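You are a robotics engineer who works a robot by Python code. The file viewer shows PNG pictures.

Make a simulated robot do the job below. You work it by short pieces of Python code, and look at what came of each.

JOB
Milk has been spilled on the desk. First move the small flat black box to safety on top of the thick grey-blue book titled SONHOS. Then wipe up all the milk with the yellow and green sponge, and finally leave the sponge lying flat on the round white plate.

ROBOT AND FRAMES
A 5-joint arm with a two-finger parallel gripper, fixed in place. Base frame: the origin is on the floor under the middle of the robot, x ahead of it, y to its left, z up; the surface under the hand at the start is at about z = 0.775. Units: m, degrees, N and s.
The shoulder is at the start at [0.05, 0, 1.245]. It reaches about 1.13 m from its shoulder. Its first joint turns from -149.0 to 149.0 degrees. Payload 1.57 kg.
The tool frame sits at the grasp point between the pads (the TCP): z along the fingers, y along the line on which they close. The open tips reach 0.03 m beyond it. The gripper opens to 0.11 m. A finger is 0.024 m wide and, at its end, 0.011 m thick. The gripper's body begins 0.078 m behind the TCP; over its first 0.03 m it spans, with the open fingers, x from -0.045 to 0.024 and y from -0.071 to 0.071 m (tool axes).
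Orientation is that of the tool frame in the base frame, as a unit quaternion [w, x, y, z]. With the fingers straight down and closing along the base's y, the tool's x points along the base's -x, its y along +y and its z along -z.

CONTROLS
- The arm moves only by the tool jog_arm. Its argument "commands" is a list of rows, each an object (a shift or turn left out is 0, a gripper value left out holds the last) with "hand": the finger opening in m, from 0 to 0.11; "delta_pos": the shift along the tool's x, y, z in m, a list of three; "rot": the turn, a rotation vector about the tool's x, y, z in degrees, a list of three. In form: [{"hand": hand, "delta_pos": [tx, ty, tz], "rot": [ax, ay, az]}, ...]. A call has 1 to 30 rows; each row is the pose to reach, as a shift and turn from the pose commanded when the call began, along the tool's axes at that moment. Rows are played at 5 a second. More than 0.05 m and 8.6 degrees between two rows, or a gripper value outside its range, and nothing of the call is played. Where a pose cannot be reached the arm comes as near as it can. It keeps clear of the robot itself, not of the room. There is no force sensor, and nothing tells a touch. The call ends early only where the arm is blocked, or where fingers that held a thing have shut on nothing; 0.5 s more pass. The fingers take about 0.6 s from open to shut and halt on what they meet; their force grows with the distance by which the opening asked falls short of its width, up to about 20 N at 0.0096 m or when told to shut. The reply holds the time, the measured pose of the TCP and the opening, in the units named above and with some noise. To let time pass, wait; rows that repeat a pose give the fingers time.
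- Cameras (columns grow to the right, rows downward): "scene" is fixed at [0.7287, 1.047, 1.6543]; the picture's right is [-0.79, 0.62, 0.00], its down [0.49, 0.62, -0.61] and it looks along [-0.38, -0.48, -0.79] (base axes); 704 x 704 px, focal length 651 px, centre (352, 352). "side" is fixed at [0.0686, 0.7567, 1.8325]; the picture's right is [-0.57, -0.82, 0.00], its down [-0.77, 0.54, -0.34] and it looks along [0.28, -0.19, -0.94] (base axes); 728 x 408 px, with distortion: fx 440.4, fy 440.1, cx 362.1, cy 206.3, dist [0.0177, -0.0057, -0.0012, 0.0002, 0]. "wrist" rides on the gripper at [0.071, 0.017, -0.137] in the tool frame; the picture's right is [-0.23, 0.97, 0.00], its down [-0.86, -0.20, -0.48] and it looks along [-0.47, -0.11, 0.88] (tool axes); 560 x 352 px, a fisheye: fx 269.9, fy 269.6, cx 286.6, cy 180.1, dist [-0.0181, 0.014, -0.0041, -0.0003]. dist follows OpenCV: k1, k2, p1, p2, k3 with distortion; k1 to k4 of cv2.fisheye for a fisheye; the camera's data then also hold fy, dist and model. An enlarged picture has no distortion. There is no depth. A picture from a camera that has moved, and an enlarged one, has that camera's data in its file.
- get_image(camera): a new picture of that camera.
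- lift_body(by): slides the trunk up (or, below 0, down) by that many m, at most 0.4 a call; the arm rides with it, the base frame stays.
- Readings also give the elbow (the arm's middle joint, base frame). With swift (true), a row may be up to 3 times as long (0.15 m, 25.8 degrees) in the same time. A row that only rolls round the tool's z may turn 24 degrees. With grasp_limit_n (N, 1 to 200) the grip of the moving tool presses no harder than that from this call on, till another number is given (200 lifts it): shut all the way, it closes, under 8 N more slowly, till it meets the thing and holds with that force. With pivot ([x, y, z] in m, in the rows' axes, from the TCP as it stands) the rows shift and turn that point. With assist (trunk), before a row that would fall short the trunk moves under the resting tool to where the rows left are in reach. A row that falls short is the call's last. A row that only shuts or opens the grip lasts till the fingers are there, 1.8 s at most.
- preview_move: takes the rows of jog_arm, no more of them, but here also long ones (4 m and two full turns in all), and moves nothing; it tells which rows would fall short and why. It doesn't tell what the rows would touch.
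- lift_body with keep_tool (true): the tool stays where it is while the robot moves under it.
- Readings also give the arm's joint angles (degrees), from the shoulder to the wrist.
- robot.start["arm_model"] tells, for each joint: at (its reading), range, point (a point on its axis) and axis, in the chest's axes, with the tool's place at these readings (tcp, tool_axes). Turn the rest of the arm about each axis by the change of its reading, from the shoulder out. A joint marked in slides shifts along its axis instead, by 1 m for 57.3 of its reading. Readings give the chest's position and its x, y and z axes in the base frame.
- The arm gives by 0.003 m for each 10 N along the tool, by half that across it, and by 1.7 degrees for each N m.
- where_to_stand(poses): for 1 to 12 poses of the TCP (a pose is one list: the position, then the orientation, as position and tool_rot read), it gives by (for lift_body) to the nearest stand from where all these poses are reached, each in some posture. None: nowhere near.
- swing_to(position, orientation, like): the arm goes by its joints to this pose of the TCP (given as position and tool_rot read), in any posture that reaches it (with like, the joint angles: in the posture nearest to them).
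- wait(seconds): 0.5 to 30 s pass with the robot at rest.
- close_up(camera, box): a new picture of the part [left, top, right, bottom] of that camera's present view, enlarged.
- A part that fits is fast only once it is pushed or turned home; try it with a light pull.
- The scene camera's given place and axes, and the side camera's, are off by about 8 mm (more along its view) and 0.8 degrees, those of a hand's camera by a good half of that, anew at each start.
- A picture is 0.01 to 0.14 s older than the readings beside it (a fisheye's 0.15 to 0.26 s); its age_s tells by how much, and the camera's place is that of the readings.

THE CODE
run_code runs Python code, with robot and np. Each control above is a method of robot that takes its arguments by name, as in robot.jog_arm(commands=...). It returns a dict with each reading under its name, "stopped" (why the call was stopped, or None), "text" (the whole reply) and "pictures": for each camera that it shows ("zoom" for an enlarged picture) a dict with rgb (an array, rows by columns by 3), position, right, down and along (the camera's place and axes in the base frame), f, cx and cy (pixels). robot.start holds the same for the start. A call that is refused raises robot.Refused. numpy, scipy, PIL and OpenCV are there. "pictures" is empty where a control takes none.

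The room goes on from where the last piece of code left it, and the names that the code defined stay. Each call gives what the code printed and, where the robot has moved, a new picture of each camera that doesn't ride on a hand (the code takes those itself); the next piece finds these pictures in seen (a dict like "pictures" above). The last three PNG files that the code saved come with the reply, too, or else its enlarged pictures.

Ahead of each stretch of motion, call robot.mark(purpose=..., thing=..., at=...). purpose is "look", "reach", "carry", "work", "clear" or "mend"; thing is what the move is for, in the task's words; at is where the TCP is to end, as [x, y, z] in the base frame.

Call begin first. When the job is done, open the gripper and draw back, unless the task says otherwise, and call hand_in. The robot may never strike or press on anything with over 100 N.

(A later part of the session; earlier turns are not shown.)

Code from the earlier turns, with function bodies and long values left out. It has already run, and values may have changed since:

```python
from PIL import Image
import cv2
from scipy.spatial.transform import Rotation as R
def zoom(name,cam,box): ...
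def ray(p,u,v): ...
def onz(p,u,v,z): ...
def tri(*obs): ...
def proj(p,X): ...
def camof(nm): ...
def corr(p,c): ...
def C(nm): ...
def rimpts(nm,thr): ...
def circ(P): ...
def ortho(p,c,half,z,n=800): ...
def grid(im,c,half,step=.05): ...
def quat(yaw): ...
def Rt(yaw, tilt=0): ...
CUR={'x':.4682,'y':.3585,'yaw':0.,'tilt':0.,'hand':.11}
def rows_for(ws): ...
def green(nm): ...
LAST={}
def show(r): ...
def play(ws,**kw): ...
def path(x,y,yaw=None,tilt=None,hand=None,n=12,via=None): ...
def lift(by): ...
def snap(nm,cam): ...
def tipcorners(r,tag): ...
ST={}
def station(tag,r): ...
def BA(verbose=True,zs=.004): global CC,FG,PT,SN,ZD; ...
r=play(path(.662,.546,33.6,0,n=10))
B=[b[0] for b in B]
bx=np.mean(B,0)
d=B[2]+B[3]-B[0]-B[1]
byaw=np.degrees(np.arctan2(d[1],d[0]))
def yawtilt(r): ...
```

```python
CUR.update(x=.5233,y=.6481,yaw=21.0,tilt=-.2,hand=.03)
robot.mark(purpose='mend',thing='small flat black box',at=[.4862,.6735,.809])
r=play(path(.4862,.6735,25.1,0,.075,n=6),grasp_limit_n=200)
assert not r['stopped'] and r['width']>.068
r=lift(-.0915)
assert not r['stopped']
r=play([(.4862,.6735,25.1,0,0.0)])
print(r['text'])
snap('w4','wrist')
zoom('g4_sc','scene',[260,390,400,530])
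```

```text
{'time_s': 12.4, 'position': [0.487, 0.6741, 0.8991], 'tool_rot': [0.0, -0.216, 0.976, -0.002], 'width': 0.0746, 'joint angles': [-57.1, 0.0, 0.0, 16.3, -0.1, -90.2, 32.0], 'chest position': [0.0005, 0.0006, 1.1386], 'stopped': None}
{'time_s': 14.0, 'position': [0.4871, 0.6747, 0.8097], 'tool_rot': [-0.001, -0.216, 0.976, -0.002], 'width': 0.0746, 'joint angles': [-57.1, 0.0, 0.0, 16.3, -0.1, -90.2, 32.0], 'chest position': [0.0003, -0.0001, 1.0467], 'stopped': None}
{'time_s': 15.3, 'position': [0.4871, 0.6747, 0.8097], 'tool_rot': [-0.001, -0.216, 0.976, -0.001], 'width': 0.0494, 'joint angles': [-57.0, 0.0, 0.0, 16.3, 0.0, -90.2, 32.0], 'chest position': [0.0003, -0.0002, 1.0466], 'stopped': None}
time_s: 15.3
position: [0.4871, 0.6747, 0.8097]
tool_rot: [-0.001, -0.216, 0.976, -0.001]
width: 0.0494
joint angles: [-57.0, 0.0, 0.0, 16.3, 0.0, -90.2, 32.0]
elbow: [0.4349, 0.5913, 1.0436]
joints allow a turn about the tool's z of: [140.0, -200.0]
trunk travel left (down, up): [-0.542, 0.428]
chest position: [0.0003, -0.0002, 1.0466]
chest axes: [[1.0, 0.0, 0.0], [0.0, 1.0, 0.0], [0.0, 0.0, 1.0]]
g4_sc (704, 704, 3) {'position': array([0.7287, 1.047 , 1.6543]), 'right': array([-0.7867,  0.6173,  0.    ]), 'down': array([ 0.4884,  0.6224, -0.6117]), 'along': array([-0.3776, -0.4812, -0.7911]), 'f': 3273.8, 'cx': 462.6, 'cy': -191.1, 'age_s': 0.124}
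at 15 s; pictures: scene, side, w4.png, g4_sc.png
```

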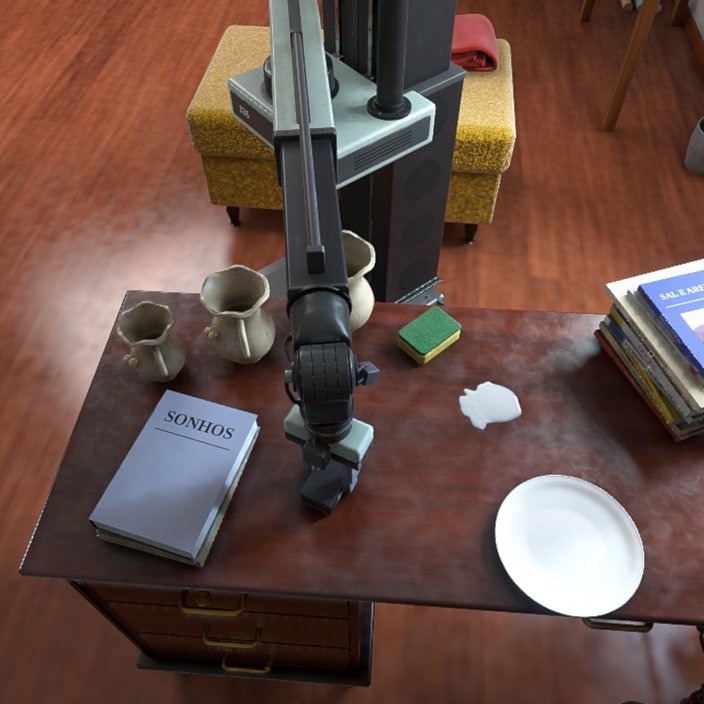

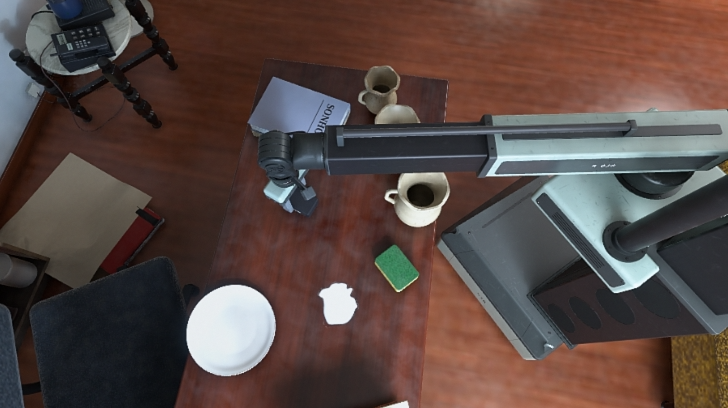

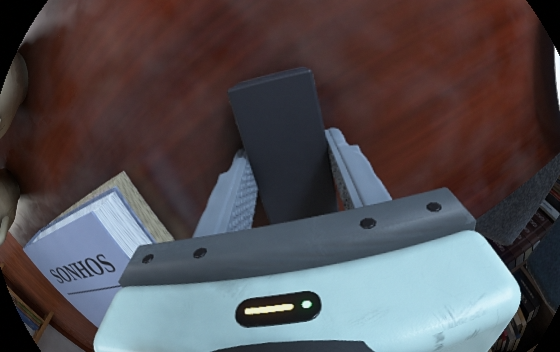

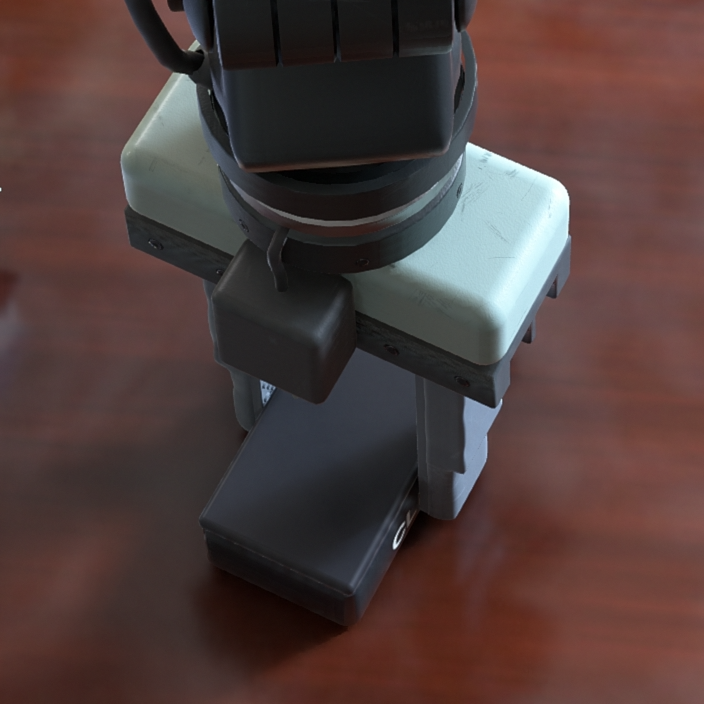

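```python
zoom('w4b','wrist',[215,55,360,175])
robot.mark(purpose='carry',thing='small flat black box',at=[.662,.546,.870])
r=lift(.082)
zoom('w5b','wrist',[215,55,360,175])
zoom('g5_sc','scene',[250,360,400,510])
```

```text
w4b (560, 560, 3) {'position': array([0.4144, 0.6596, 0.9451]), 'right': array([-0.2054,  0.9787, -0.0017]), 'down': array([0.8601, 0.1814, 0.4767]), 'along': array([ 0.4669,  0.0964, -0.879 ]), 'f': 935.6, 'cx': 276.2, 'cy': 530.6, 'age_s': 0.213}
{'time_s': 16.9, 'position': [0.4877, 0.6742, 0.8906], 'tool_rot': [-0.001, -0.216, 0.976, -0.002], 'width': 0.0493, 'joint angles': [-57.1, 0.0, 0.0, 16.2, 0.0, -90.2, 32.0], 'chest position': [-0.0009, 0.0001, 1.1299], 'stopped': None}
w5b (560, 560, 3) {'position': array([0.4141, 0.6605, 1.0283]), 'right': array([-0.2042,  0.979 , -0.0041]), 'down': array([0.86  , 0.1814, 0.4769]), 'along': array([ 0.4676,  0.0938, -0.8789]), 'f': 935.6, 'cx': 276.2, 'cy': 530.6, 'age_s': 0.227}
g5_sc (704, 704, 3) {'position': array([0.7287, 1.047 , 1.6543]), 'right': array([-0.7867,  0.6173,  0.    ]), 'down': array([ 0.4884,  0.6224, -0.6117]), 'along': array([-0.3776, -0.4812, -0.7911]), 'f': 3055.5, 'cx': 478.7, 'cy': -37.5, 'age_s': 0.105}
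at 17 s; pictures: scene, side, w4b.png, w5b.png, g5_sc.png
```

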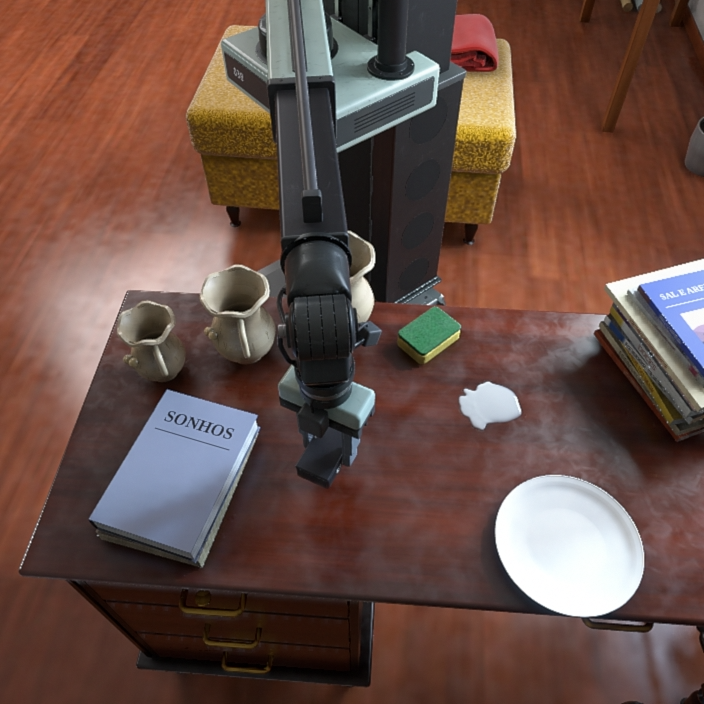

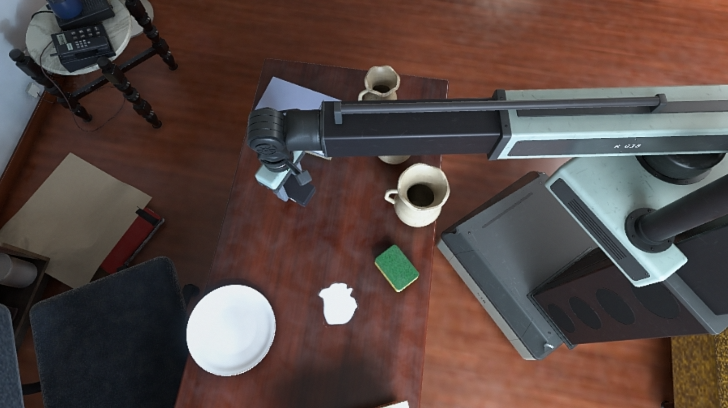

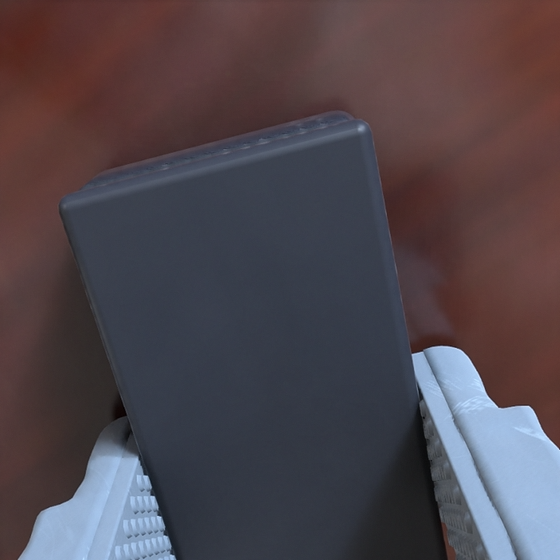

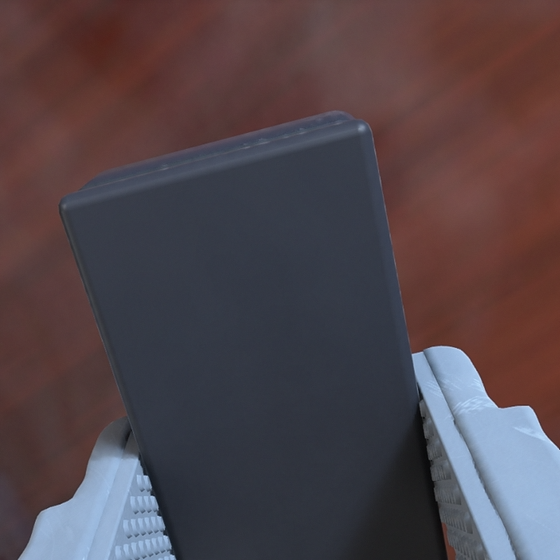

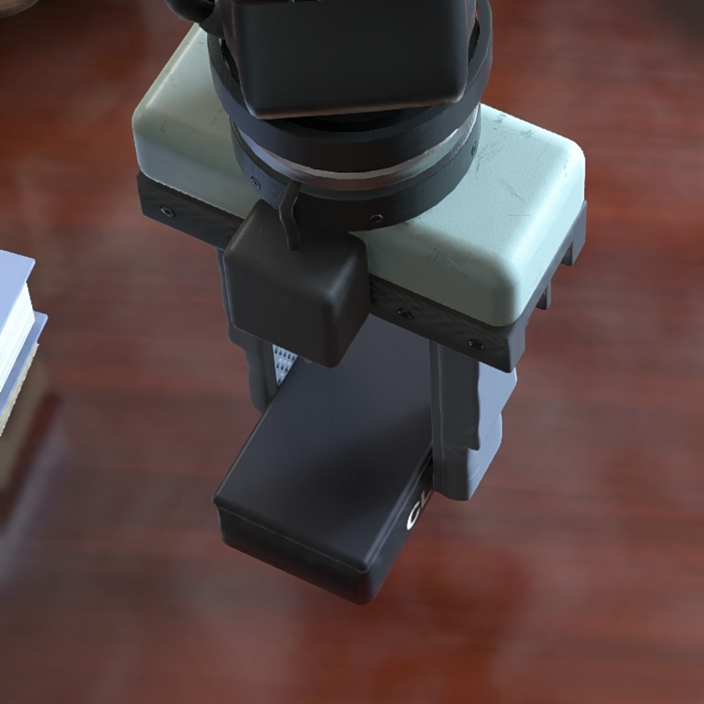

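```python
r=play(path(.661,.545,33.6,0,hand=0.0,n=12))
assert not r['stopped'] and r['width']>.044
zoom('w6b','wrist',[215,55,360,175])
r=lift(-.0215)
print(r['text'])
zoom('w7b','wrist',[215,55,360,175])
zoom('g6_sc','scene',[80,380,260,560])
```

```text
{'time_s': 19.8, 'position': [0.6622, 0.5452, 0.8913], 'tool_rot': [0.0, -0.289, 0.957, -0.001], 'width': 0.0493, 'joint angles': [-41.7, 0.0, 0.0, 17.1, 0.0, -89.9, 8.1], 'chest position': [-0.0008, 0.0001, 1.1299], 'stopped': None}
w6b (560, 560, 3) {'position': array([0.5919, 0.5197, 1.027 ]), 'right': array([-0.3493,  0.937 ,  0.0004]), 'down': array([0.8215, 0.3061, 0.481 ]), 'along': array([ 0.4506,  0.1685, -0.8767]), 'f': 935.6, 'cx': 276.2, 'cy': 530.6, 'age_s': 0.216}
{'time_s': 20.9, 'position': [0.6616, 0.5462, 0.8701], 'tool_rot': [0.0, -0.289, 0.957, -0.001], 'width': 0.0493, 'joint angles': [-41.7, 0.0, 0.0, 17.2, 0.0, -89.9, 8.1], 'chest position': [0.0, 0.0005, 1.1081], 'stopped': 'the arm was blocked; the commanded pose is now the measured one'}
time_s: 20.9
position: [0.6616, 0.5462, 0.8701]
tool_rot: [0.0, -0.289, 0.957, -0.001]
width: 0.0493
joint angles: [-41.7, 0.0, 0.0, 17.2, 0.0, -89.9, 8.1]
elbow: [0.5899, 0.4786, 1.1104]
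trunk travel left (down, up): [-0.604, 0.366]
chest position: [0.0, 0.0005, 1.1081]
chest axes: [[1.0, 0.0, 0.0003], [0.0, 1.0, 0.0002], [-0.0003, -0.0002, 1.0]]
stopped: the arm was blocked; the commanded pose is now the measured one
time_s: 20.9
position: [0.6616, 0.5462, 0.8701]
tool_rot: [0.0, -0.289, 0.957, -0.001]
width: 0.0493
joint angles: [-41.7, 0.0, 0.0, 17.2, 0.0, -89.9, 8.1]
elbow: [0.5899, 0.4786, 1.1104]
trunk travel left (down, up): [-0.604, 0.366]
chest position: [0.0, 0.0005, 1.1081]
chest axes: [[1.0, 0.0, 0.0003], [0.0, 1.0, 0.0002], [-0.0003, -0.0002, 1.0]]
stopped: the arm was blocked; the commanded pose is now the measured one
w7b (560, 560, 3) {'position': array([0.5927, 0.5198, 1.0072]), 'right': array([-0.35  ,  0.9368,  0.0017]), 'down': array([0.8218, 0.3061, 0.4806]), 'along': array([ 0.4496,  0.1696, -0.877 ]), 'f': 935.6, 'cx': 276.2, 'cy': 530.6, 'age_s': 0.218}
g6_sc (704, 704, 3) {'position': array([0.7287, 1.047 , 1.6543]), 'right': array([-0.7867,  0.6173,  0.    ]), 'down': array([ 0.4884,  0.6224, -0.6117]), 'along': array([-0.3776, -0.4812, -0.7911]), 'f': 2546.3, 'cx': 1063.8, 'cy': -109.5, 'age_s': 0.129}
at 21 s; pictures: scene, side, w6b.png, w7b.png, g6_sc.png
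```

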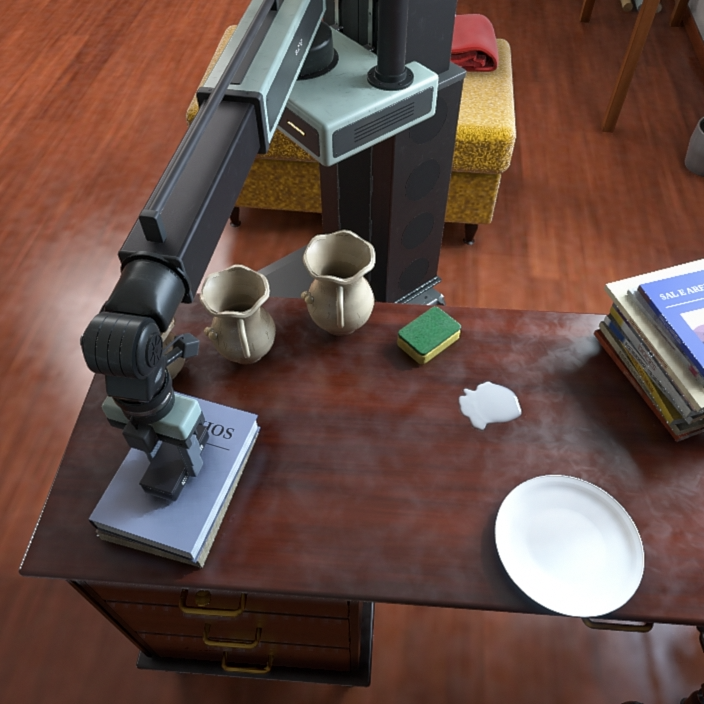

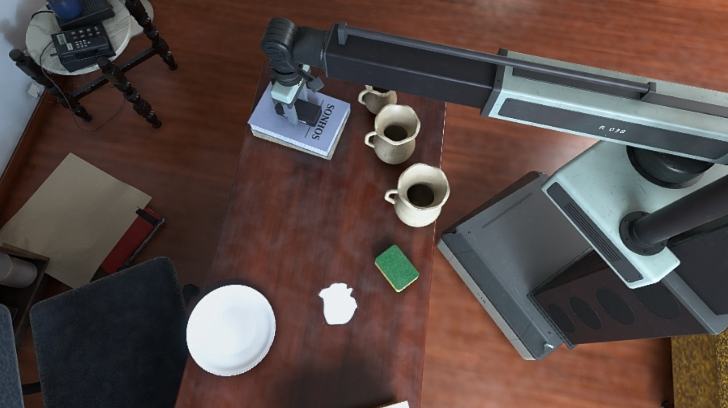

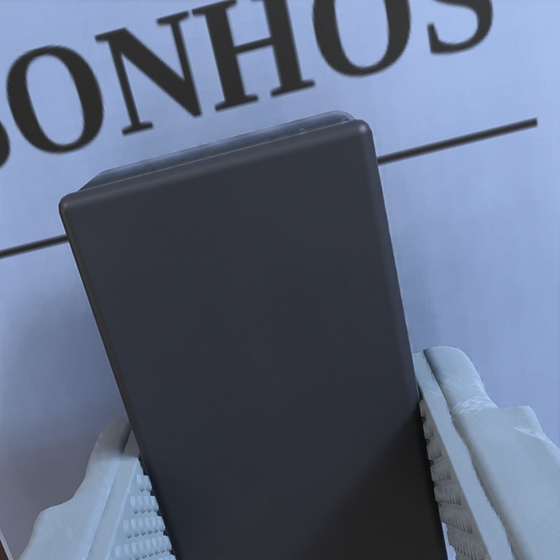

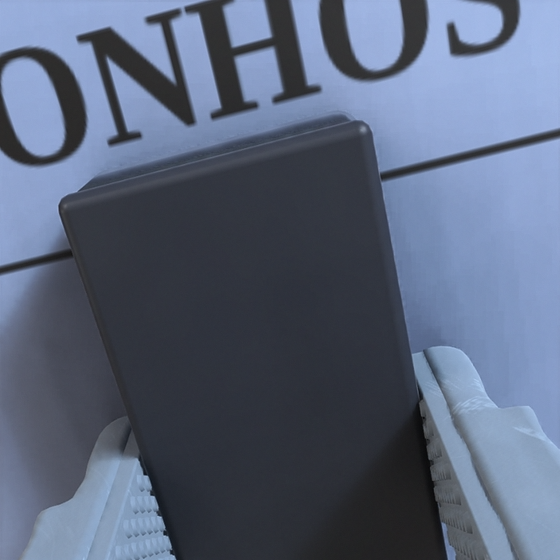

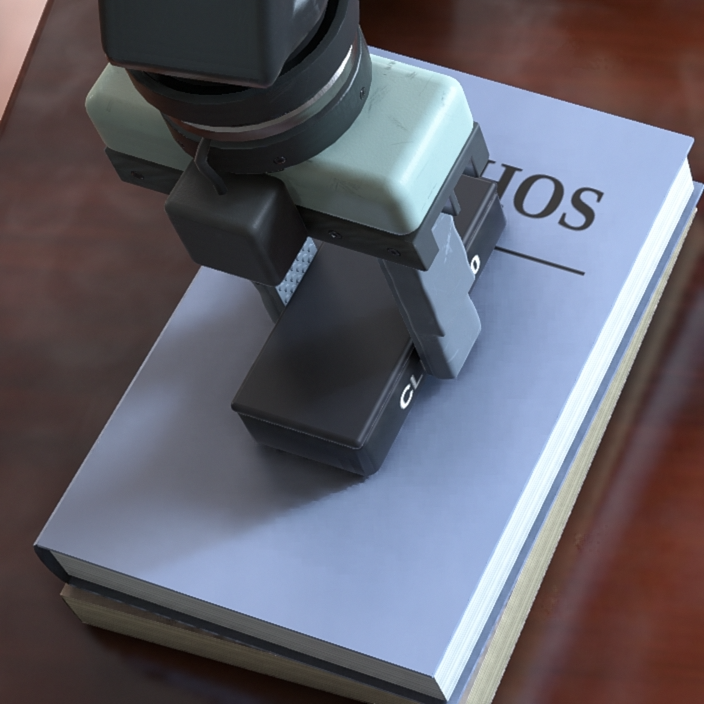

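```python
for z in [.79,.794,.798]:
    print(z,[circ(np.array([onz(C(nm),u,v,z) for u,v in rimpts(nm,125)[::8]])) for nm in ['pl_sc','pl_si']])
for z in [.8055]:
    for nm in ['spg_sc','sp_si']:
        P=np.array([onz(C(nm),u,v,z) for u,v in green(nm)[::2]]); print(z,nm,cv2.minAreaRect((P[:,:2]*1000).astype(np.float32)))
CUR.update(x=.6617,y=.5458,yaw=33.6,tilt=0,hand=0)
ws=path(.188,.569,2.6,23,hand=.095,n=18,via=[(.40,.73)])
print(robot.preview_move(commands=rows_for(ws+[(.19,.73,2.6,23),(.293,.953,75.6,23)]))['text'])
print(np.array(ws))
```

```text
0.79 [(array([0.293 , 0.9605]), np.float64(0.10011772896502769), np.float64(0.0002914008892425066)), (array([0.2968, 0.9626]), np.float64(0.10017361796831994), np.float64(0.00027741845532013417))]
0.794 [(array([0.295 , 0.9609]), np.float64(0.09965995409956392), np.float64(0.00029006849782444143)), (array([0.2959, 0.9618]), np.float64(0.09978951545620975), np.float64(0.00027635473088096976))]
0.798 [(array([0.297 , 0.9613]), np.float64(0.09920217923409486), np.float64(0.00028873610640638386)), (array([0.295, 0.961]), np.float64(0.09940541294410517), np.float64(0.000275291006441796))]
0.8055 spg_sc ((194.98452758789062, 569.4959716796875), (93.40921783447266, 65.25057220458984), 2.521723985671997)
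0.8055 sp_si ((195.3339080810547, 569.7595825195312), (94.81266021728516, 65.41548156738281), 2.6559858322143555)
every row is in reach
[[ 0.6577  0.5486 33.3645  0.1747  0.095 ]
 [ 0.646   0.5566 32.6652  0.6935  0.095 ]
 [ 0.6269  0.5689 31.5234  1.5407  0.095 ]
 [ 0.6012  0.5842 29.9737  2.6905  0.095 ]
 [ 0.5698  0.6006 28.0632  4.1079  0.095 ]
 [ 0.534   0.6163 25.85    5.75    0.095 ]
 [ 0.4949  0.6296 23.4013  7.5668  0.095 ]
 [ 0.4539  0.6391 20.7915  9.503   0.095 ]
 [ 0.4124  0.6437 18.1    11.5     0.095 ]
 [ 0.3717  0.6431 15.4085 13.497   0.095 ]
 [ 0.3329  0.6376 12.7987 15.4332  0.095 ]
 [ 0.2971  0.6279 10.35   17.25    0.095 ]
 [ 0.2653  0.6155  8.1368 18.8921  0.095 ]
 [ 0.2383  0.6019  6.2263 20.3095  0.095 ]
 [ 0.2166  0.589   4.6766 21.4593  0.095 ]
 [ 0.2008  0.5784  3.5348 22.3065  0.095 ]
 [ 0.1912  0.5714  2.8355 22.8253  0.095 ]
 [ 0.188   0.569   2.6    23.      0.095 ]]
at 21 s; pictures: scene, side
```

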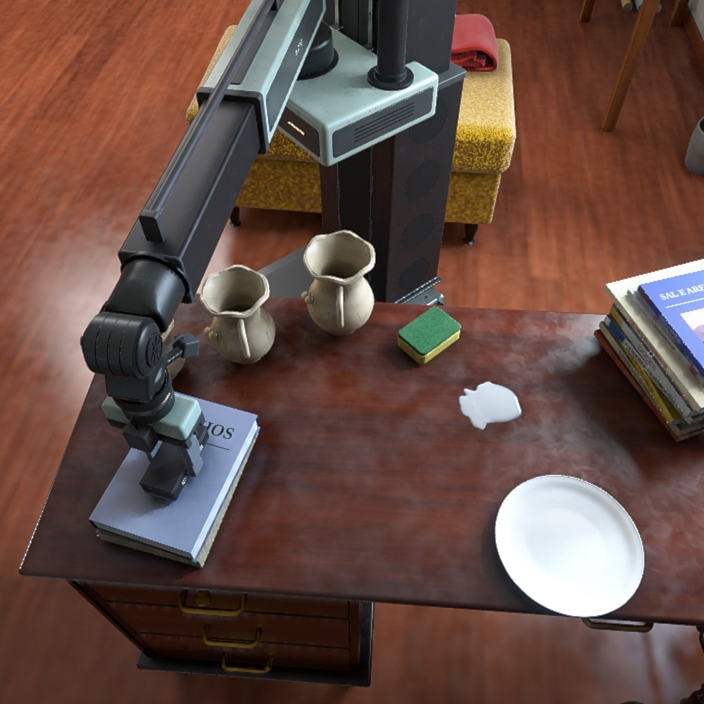

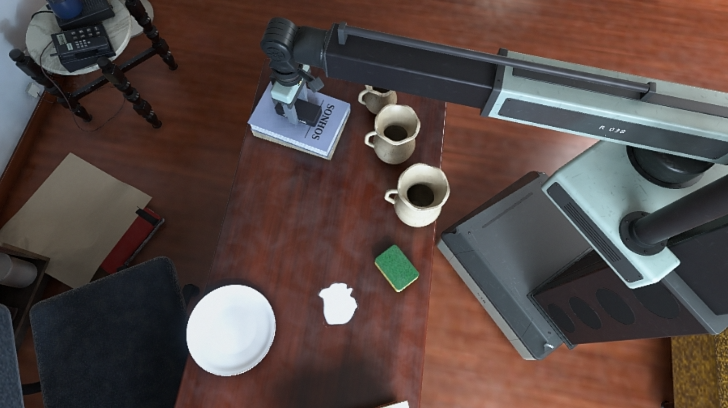

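```python
robot.mark(purpose='clear',thing='small flat black box',at=[.662,.546,.918])
r=play([(.6617,.5458,33.6,0,.095)])
assert r['width']>.07
r=lift(.048)
assert not r['stopped']
robot.mark(purpose='reach',thing='yellow and green sponge',at=[.1875,.569,.815])
r=play(path(.1875,.5692,2.6,23,hand=.095,n=18,via=[(.40,.73)]))
print(r['text'],yawtilt(r))
station('i',r)
snap('w8','wrist')
zoom('g8_sc','scene',[370,200,540,370])
zoom('g8_si','side',[365,220,465,320])
```

```text
{'time_s': 21.9, 'position': [0.6615, 0.5461, 0.8697], 'tool_rot': [0.0, -0.289, 0.957, -0.001], 'width': 0.095, 'joint angles': [-41.7, 0.0, 0.0, 17.1, 0.0, -89.9, 8.2], 'chest position': [0.0003, 0.0007, 1.108], 'stopped': None}
{'time_s': 22.8, 'position': [0.6616, 0.544, 0.9198], 'tool_rot': [0.0, -0.289, 0.957, -0.001], 'width': 0.095, 'joint angles': [-41.7, 0.0, 0.0, 17.1, 0.0, -89.9, 8.2], 'chest position': [-0.001, 0.0002, 1.157], 'stopped': None}
{'time_s': 27.0, 'position': [0.1872, 0.5699, 0.9373], 'tool_rot': [0.197, -0.024, 0.98, 0.004], 'width': 0.095, 'joint angles': [-85.4, 0.0, 0.0, 2.7, -22.7, -87.2, 83.2], 'chest position': [-0.001, 0.0004, 1.1565], 'stopped': None}
time_s: 27.0
position: [0.1872, 0.5699, 0.9373]
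tool_rot: [0.197, -0.024, 0.98, 0.004]
width: 0.095
joint angles: [-85.4, 0.0, 0.0, 2.7, -22.7, -87.2, 83.2]
elbow: [0.0865, 0.4659, 1.1579]
joints allow a turn about the tool's z of: [0.0, 0.0]
trunk travel left (down, up): [-0.652, 0.318]
chest position: [-0.001, 0.0004, 1.1565]
chest axes: [[1.0, 0.0, 0.0], [0.0, 1.0, -0.0001], [0.0, 0.0001, 1.0]] (np.float64(2.8259447283594032), np.float64(22.729991438097898), np.float64(-0.1004064246661327))
g8_sc (704, 704, 3) {'position': array([0.7287, 1.047 , 1.6543]), 'right': array([-0.7867,  0.6173,  0.    ]), 'down': array([ 0.4884,  0.6224, -0.6117]), 'along': array([-0.3776, -0.4812, -0.7911]), 'f': 2696.0, 'cx': -74.5, 'cy': 629.5, 'age_s': 0.082}
g8_si (409, 728, 3) {'position': array([0.0686, 0.7567, 1.8325]), 'right': array([-0.5687, -0.8226,  0.    ]), 'down': array([-0.7747,  0.5356, -0.3362]), 'along': array([ 0.2765, -0.1912, -0.9418]), 'f': 1799.1, 'cx': 148.0, 'cy': -56.2, 'age_s': 0.089}
at 27 s; pictures: scene, side, w8.png, g8_sc.png, g8_si.png
```

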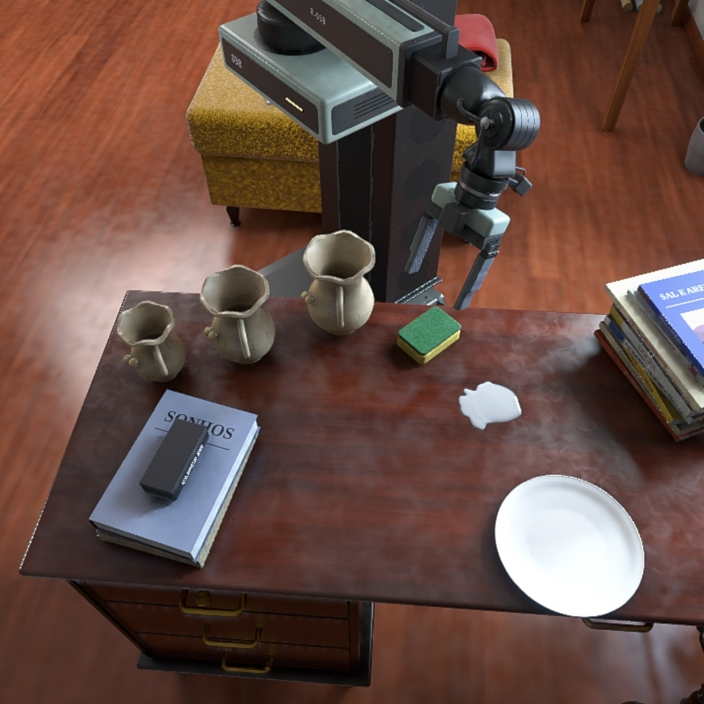

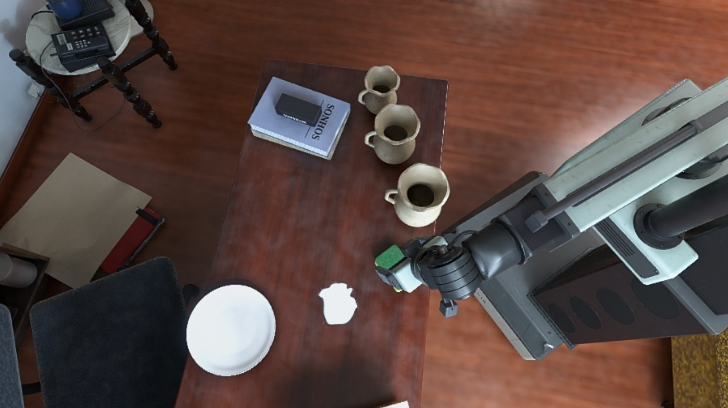

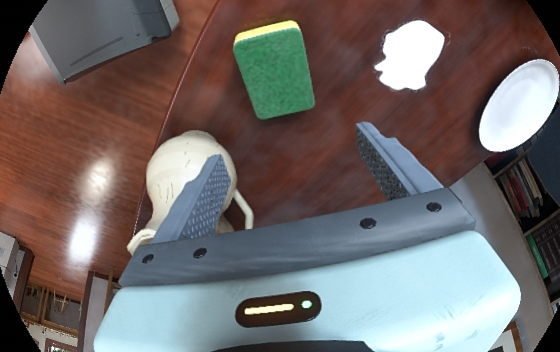

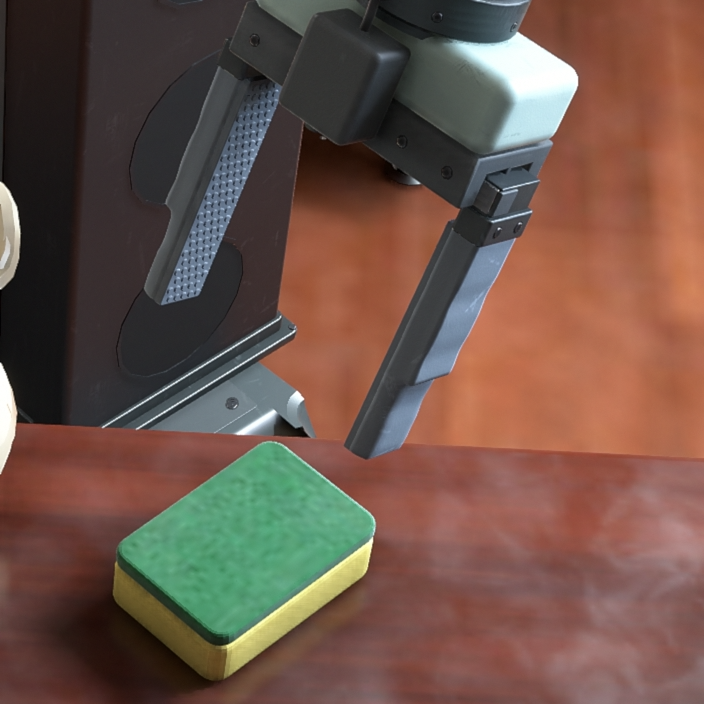

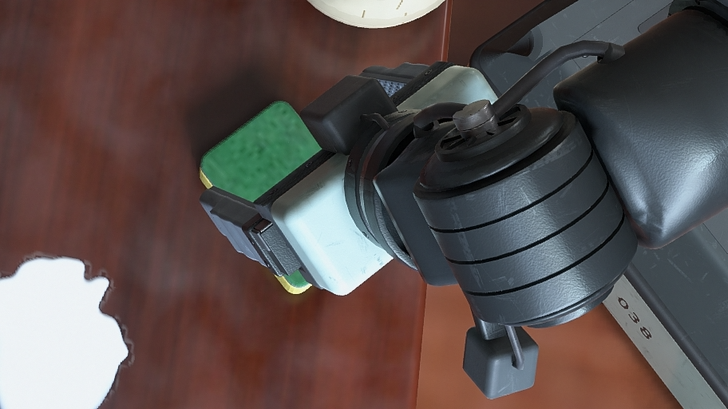

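```python
P=np.array([onz(C('w8'),u,v,.8055) for u,v in green('w8')]); print(cv2.minAreaRect((P[:,:2]*1000).astype(np.float32)))
p0,R0,w=ST['i']
print(proj(C('g8_sc'),[p0+R0@np.array([a,b,.03]) for a,b in [(.012,-w/2),(-.012,-w/2),(.012,w/2),(-.012,w/2)]]))
zoom('m0_sc','scene',[425,345,555,475])
a=grid(ortho(C('w8'),(.2,.67),.16,.7755,600),(.2,.67),.16)
b=grid(ortho(C('m0_sc'),(.21,.73),.09,.7755,600),(.21,.73),.09,.02)
Image.fromarray(np.hstack([a,b])).save('o3.png')
```

```text
((194.403076171875, 566.78564453125), (96.39288330078125, 64.29576110839844), 2.3172707557678223)
[[198.2667 296.4647]
 [159.2966 306.7513]
 [376.2929 432.0793]
 [338.4941 445.0119]]
m0_sc (704, 704, 3) {'position': array([0.7287, 1.047 , 1.6543]), 'right': array([-0.7867,  0.6173,  0.    ]), 'down': array([ 0.4884,  0.6224, -0.6117]), 'along': array([-0.3776, -0.4812, -0.7911]), 'f': 3525.6, 'cx': -395.3, 'cy': 37.9, 'age_s': 0.082}
at 27 s; pictures: m0_sc.png, o3.png
```

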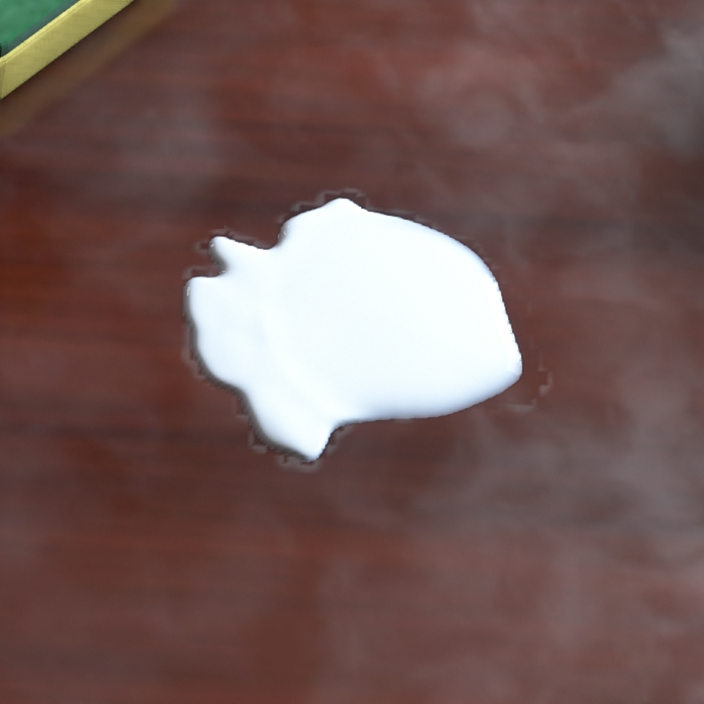

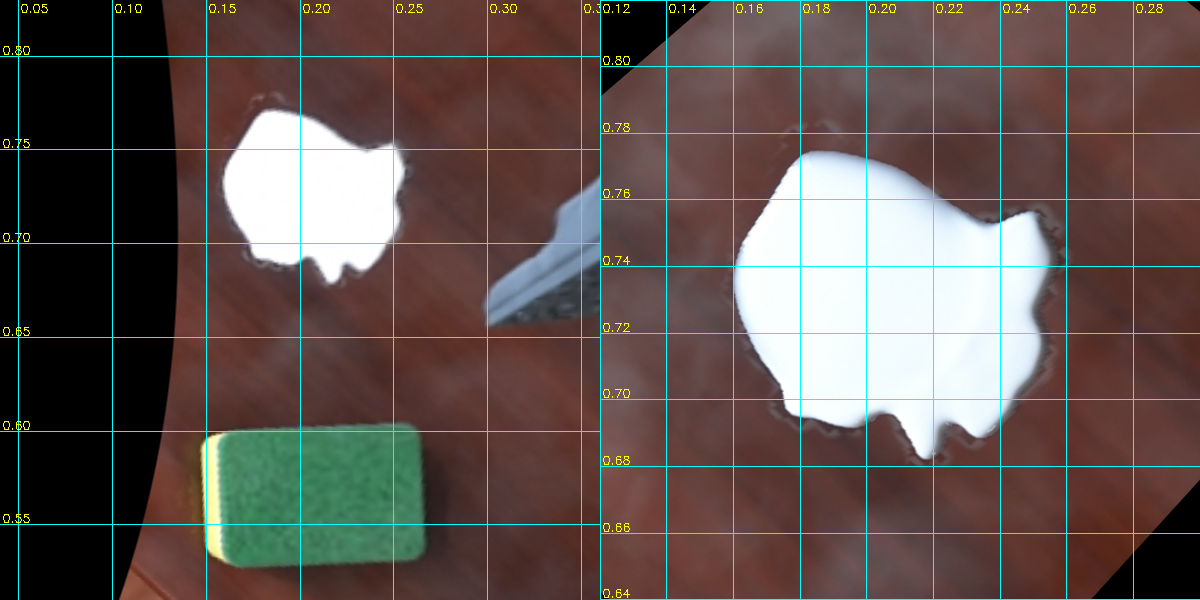

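```python
r=lift(-.1225)
assert not r['stopped']
r=play([(.1873,.568,2.5,23,.078),(.1873,.5675,2.5,23,.07),(.1873,.5675,2.5,23,.054)])
print(r['text'])
snap('w9','wrist')
zoom('w9z','wrist',[200,50,380,200])
zoom('g9_sc','scene',[375,270,495,390])
```

```text
{'time_s': 28.8, 'position': [0.1867, 0.5693, 0.8145], 'tool_rot': [0.198, -0.024, 0.98, 0.004], 'width': 0.095, 'joint angles': [-85.5, 0.0, 0.0, 2.7, -22.7, -87.2, 83.2], 'chest position': [-0.0004, 0.0004, 1.0339], 'stopped': None}
{'time_s': 29.8, 'position': [0.1875, 0.5675, 0.8147], 'tool_rot': [0.198, -0.02, 0.98, 0.004], 'width': 0.0564, 'joint angles': [-85.5, 0.0, 0.0, 2.6, -22.7, -87.4, 83.7], 'chest position': [0.0009, -0.0003, 1.0342], 'stopped': None}
time_s: 29.8
position: [0.1875, 0.5675, 0.8147]
tool_rot: [0.198, -0.02, 0.98, 0.004]
width: 0.0564
joint angles: [-85.5, 0.0, 0.0, 2.6, -22.7, -87.4, 83.7]
elbow: [0.0866, 0.4647, 1.0347]
joints allow a turn about the tool's z of: [80.0, -250.0]
trunk travel left (down, up): [-0.529, 0.441]
chest position: [0.0009, -0.0003, 1.0342]
chest axes: [[1.0, 0.0, 0.0001], [0.0, 1.0, 0.0], [-0.0001, 0.0, 1.0]]
w9z (560, 560, 3) {'position': array([0.0668, 0.581 , 0.9122]), 'right': array([0.171 , 0.9814, 0.0875]), 'down': array([ 0.6091, -0.175 ,  0.7735]), 'along': array([ 0.7745, -0.0789, -0.6277]), 'f': 736.5, 'cx': 268.3, 'cy': 454.8, 'age_s': 0.227}
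g9_sc (704, 704, 3) {'position': array([0.7287, 1.047 , 1.6543]), 'right': array([-0.7867,  0.6173,  0.    ]), 'down': array([ 0.4884,  0.6224, -0.6117]), 'along': array([-0.3776, -0.4812, -0.7911]), 'f': 3819.4, 'cx': -134.9, 'cy': 481.1, 'age_s': 0.071}
at 30 s; pictures: scene, side, w9.png, w9z.png, g9_sc.png
```

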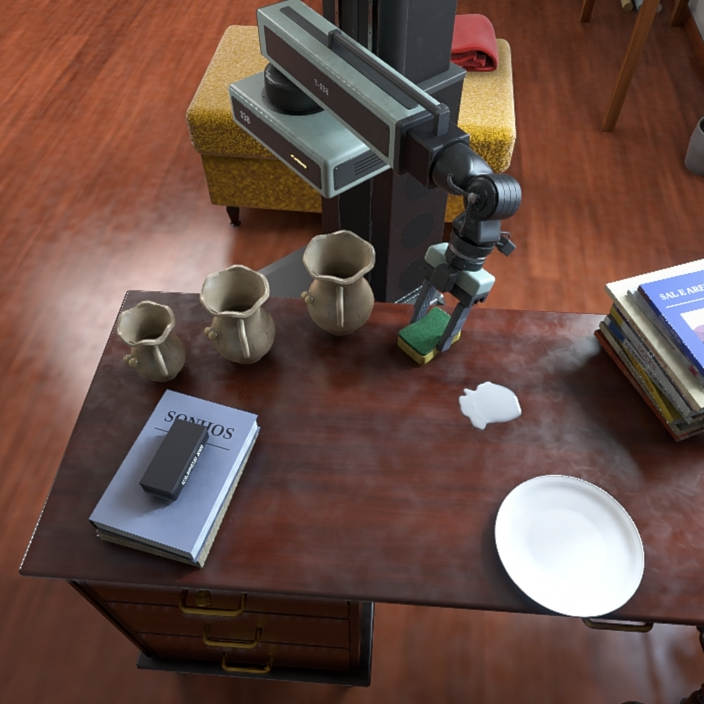

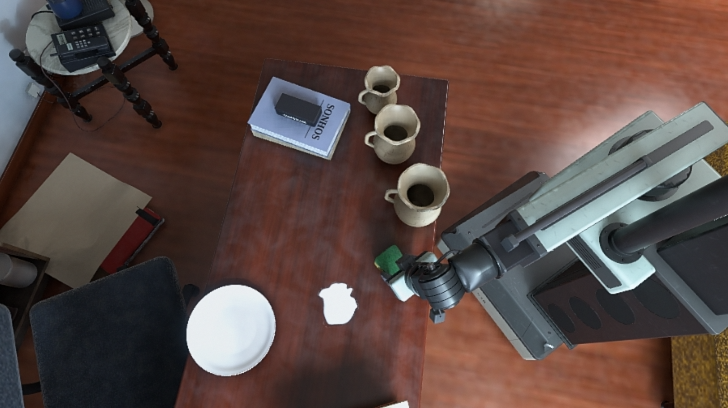

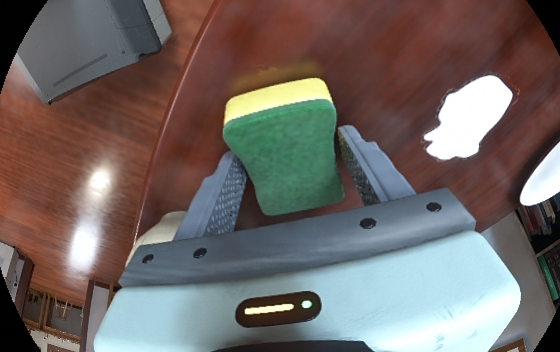

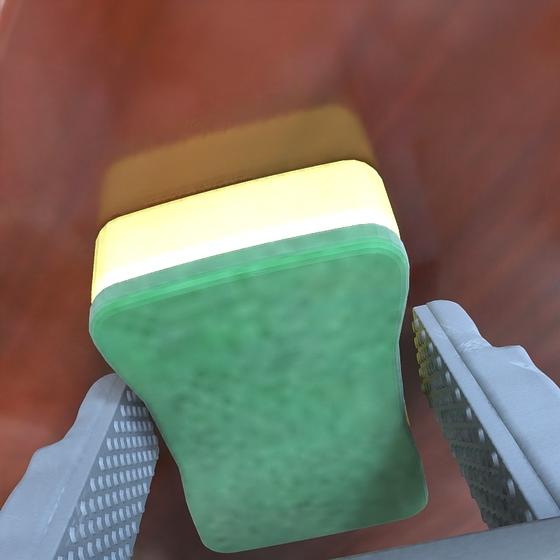

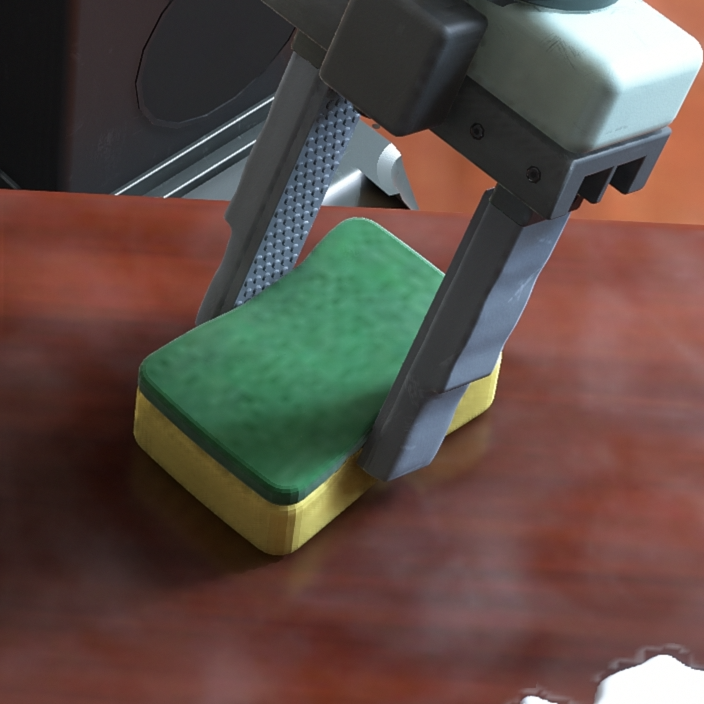

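```python
robot.mark(purpose='work',thing='milk',at=[.185,.79,.8125])
r=lift(-.002)
print(r['text'])
zoom('w10z','wrist',[200,50,380,200])
v=np.array([.3,.7,1.1,1.4,1.4,1.3,1.1,.9]+[.72]*19+[.6,.4,.2]); ys=.5675+np.cumsum(v)/v.sum()*(.79-.5675)
ws=[(.1873-.0023*min(1,(y-.5675)/.07),y,2.5,23,.049) for y in ys]
r=play(ws)
snap('w11','wrist')
zoom('m1_sc','scene',[410,330,590,510])
```

```text
{'time_s': 30.4, 'position': [0.1863, 0.5676, 0.8146], 'tool_rot': [0.198, -0.019, 0.98, 0.004], 'width': 0.056, 'joint angles': [-85.5, 0.0, 0.0, 2.6, -22.8, -87.4, 83.7], 'chest position': [0.0005, -0.0007, 1.0331], 'stopped': None}
time_s: 30.4
position: [0.1863, 0.5676, 0.8146]
tool_rot: [0.198, -0.019, 0.98, 0.004]
width: 0.056
joint angles: [-85.5, 0.0, 0.0, 2.6, -22.8, -87.4, 83.7]
elbow: [0.0843, 0.4638, 1.0308]
trunk travel left (down, up): [-0.527, 0.443]
chest position: [0.0005, -0.0007, 1.0331]
chest axes: [[1.0, 0.0, 0.0001], [0.0, 1.0, 0.0001], [-0.0001, -0.0001, 1.0]]
w10z (560, 560, 3) {'position': array([0.0666, 0.5802, 0.9106]), 'right': array([0.1716, 0.9813, 0.0875]), 'down': array([ 0.6078, -0.1753,  0.7745]), 'along': array([ 0.7754, -0.0797, -0.6265]), 'f': 736.5, 'cx': 268.3, 'cy': 454.8, 'age_s': 0.211}
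{'time_s': 36.6, 'position': [0.1838, 0.7887, 0.8127], 'tool_rot': [0.201, -0.022, 0.979, 0.004], 'width': 0.0517, 'joint angles': [-87.0, 0.0, 0.0, 15.2, -23.1, -87.8, 84.9], 'chest position': [0.0003, 0.0003, 1.0324], 'stopped': None}
m1_sc (704, 704, 3) {'position': array([0.7287, 1.047 , 1.6543]), 'right': array([-0.7867,  0.6173,  0.    ]), 'down': array([ 0.4884,  0.6224, -0.6117]), 'along': array([-0.3776, -0.4812, -0.7911]), 'f': 2546.3, 'cx': -226.8, 'cy': 86.0, 'age_s': 0.111}
at 37 s; pictures: scene, side, w10z.png, w11.png, m1_sc.png
```

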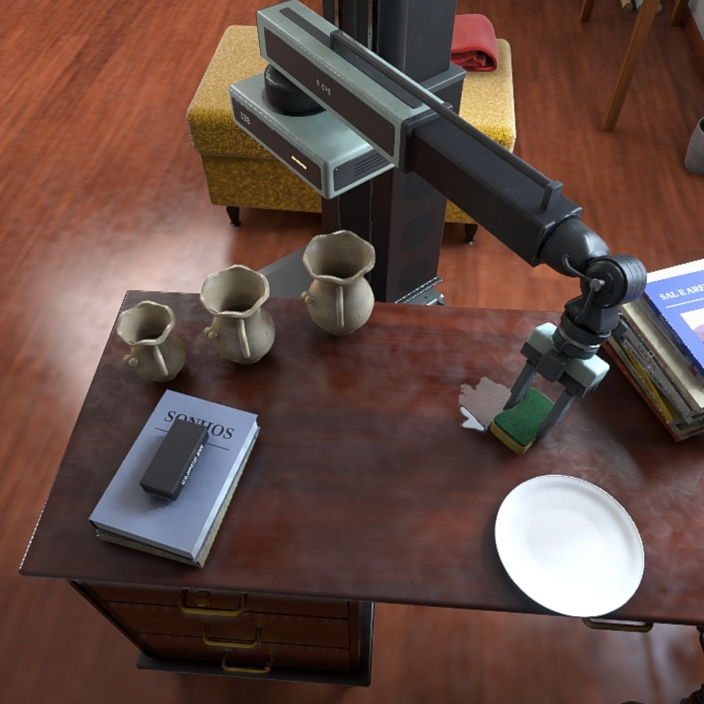

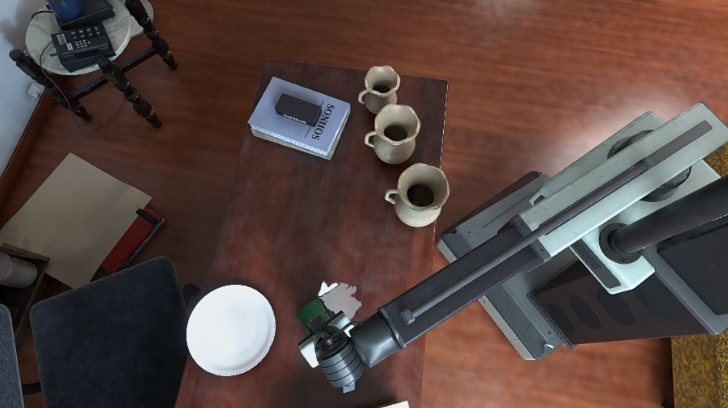

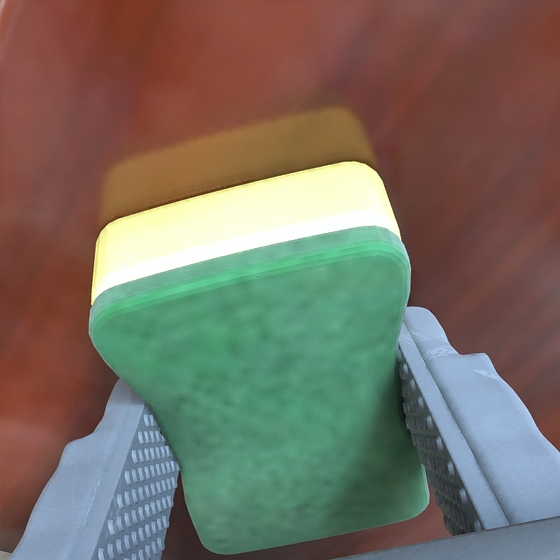

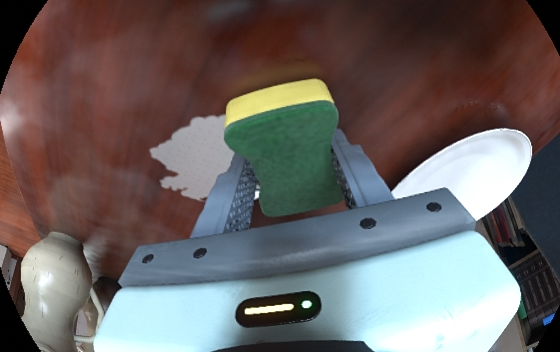

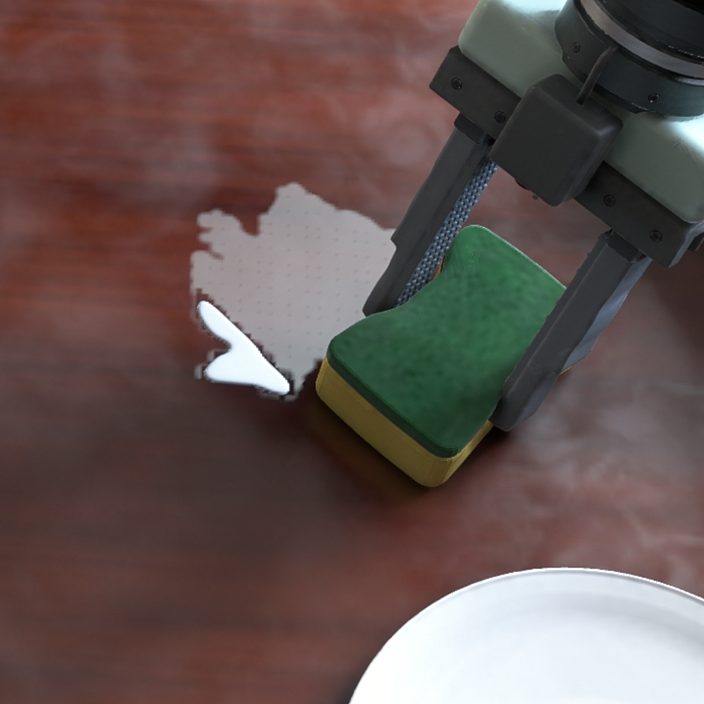

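```python
def milkmap(nm,wn=None,c=(.22,.74),h=.11):
    ims=[grid(ortho(C(nm),c,h,.7755,600),c,h,.02)]
    if wn: ims.append(grid(ortho(C(wn),c,h,.7755,600),c,h,.02))
    Image.fromarray(np.hstack(ims)).save('map.png')
milkmap('m1_sc','w11')
zoom('w11z','wrist',[200,50,380,200]);
```

```text
w11z (560, 560, 3) {'position': array([0.0633, 0.801 , 0.9087]), 'right': array([0.1651, 0.9821, 0.0906]), 'down': array([ 0.6066, -0.1736,  0.7759]), 'along': array([ 0.7777, -0.0732, -0.6243]), 'f': 736.5, 'cx': 268.3, 'cy': 454.8, 'age_s': 0.2}
at 37 s; pictures: map.png, w11z.png
```

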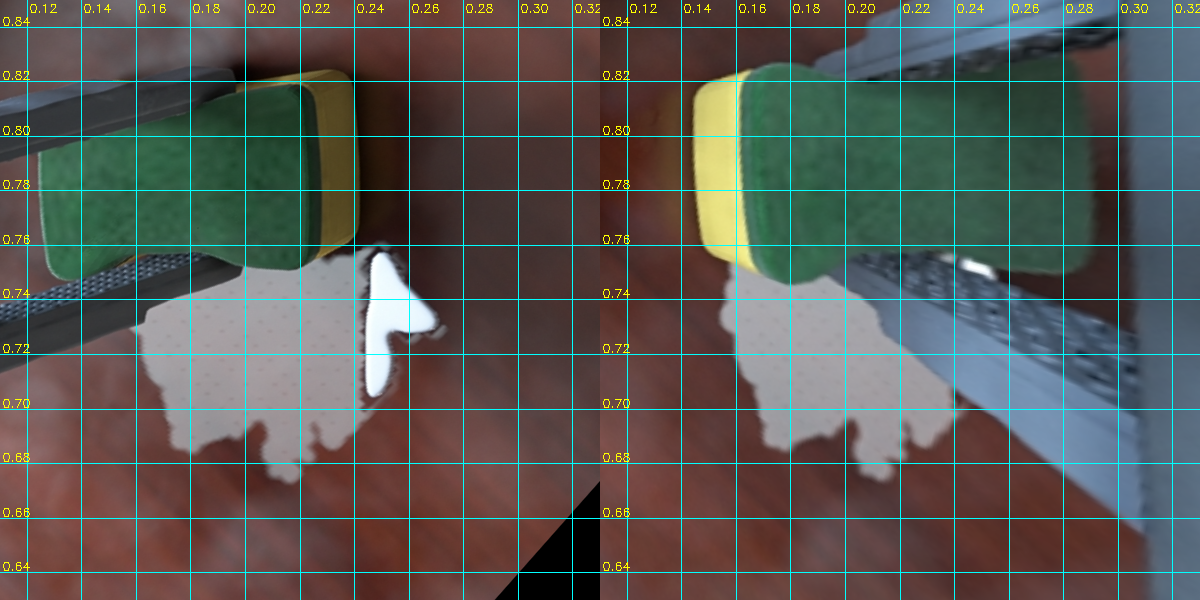

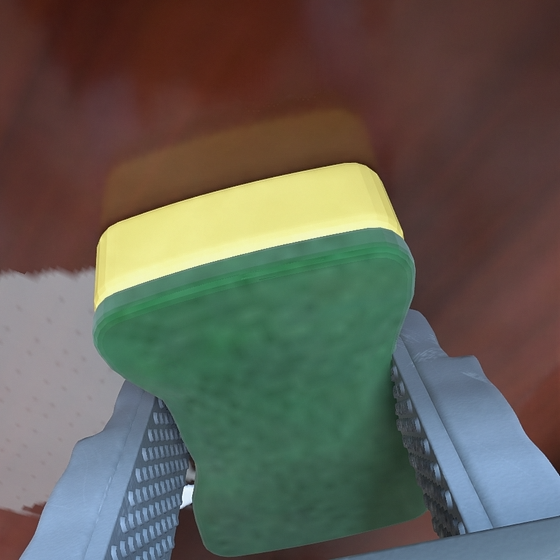

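```python
from scipy.interpolate import splprep,splev
def stroke(pts,n,hand=.049,ramp=3):
    P=np.array([(CUR['x'],CUR['y'])]+list(pts))
    for _ in range(3): # round the corners
        Q=[P[0]]
        for a,b in zip(P[:-1],P[1:]):
            l=np.linalg.norm(b-a); t=min(.25,.012/max(l,1e-6)); Q+=[a+(b-a)*t,b-(b-a)*t]
        P=np.array(Q+[P[-1]])
    sl=np.r_[0,np.cumsum(np.linalg.norm(np.diff(P,axis=0),axis=1))]
    v=np.minimum(1,np.minimum(np.arange(1,n+1),np.arange(n,0,-1))/ramp); ss=np.cumsum(v)/v.sum()*sl[-1]
    print('length',sl[-1],'speed',sl[-1]/v.sum()*5)
    return [(np.interp(a,sl,P[:,0]),np.interp(a,sl,P[:,1]),CUR['yaw'],CUR['tilt'],hand) for a in ss]
robot.mark(purpose='work',thing='milk',at=[.234,.655,.811])
r=lift(-.0015)
assert not r['stopped']
r=play(stroke([(.234,.79),(.234,.655)],26))
snap('w12','wrist')
zoom('m2_sc','scene',[400,310,570,480])
milkmap('m2_sc','w12',c=(.22,.72))
```

```text
{'time_s': 37.1, 'position': [0.1843, 0.7907, 0.8126], 'tool_rot': [0.201, -0.022, 0.979, 0.005], 'width': 0.0517, 'joint angles': [-87.0, 0.0, 0.0, 15.2, -23.1, -87.8, 84.8], 'chest position': [0.0003, -0.0005, 1.0309], 'stopped': None}
length 0.17477391385767743 speed 0.036411232053682796
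{'time_s': 42.8, 'position': [0.2335, 0.6545, 0.8113], 'tool_rot': [0.201, -0.023, 0.979, 0.008], 'width': 0.0516, 'joint angles': [-82.1, 0.0, 0.0, 7.8, -22.8, -85.5, 80.4], 'chest position': [0.0004, -0.0002, 1.0307], 'stopped': None}
m2_sc (704, 704, 3) {'position': array([0.7287, 1.047 , 1.6543]), 'right': array([-0.7867,  0.6173,  0.    ]), 'down': array([ 0.4884,  0.6224, -0.6117]), 'along': array([-0.3776, -0.4812, -0.7911]), 'f': 2696.0, 'cx': -198.8, 'cy': 173.9, 'age_s': 0.104}
at 43 s; pictures: scene, side, w12.png, m2_sc.png, map.png
```

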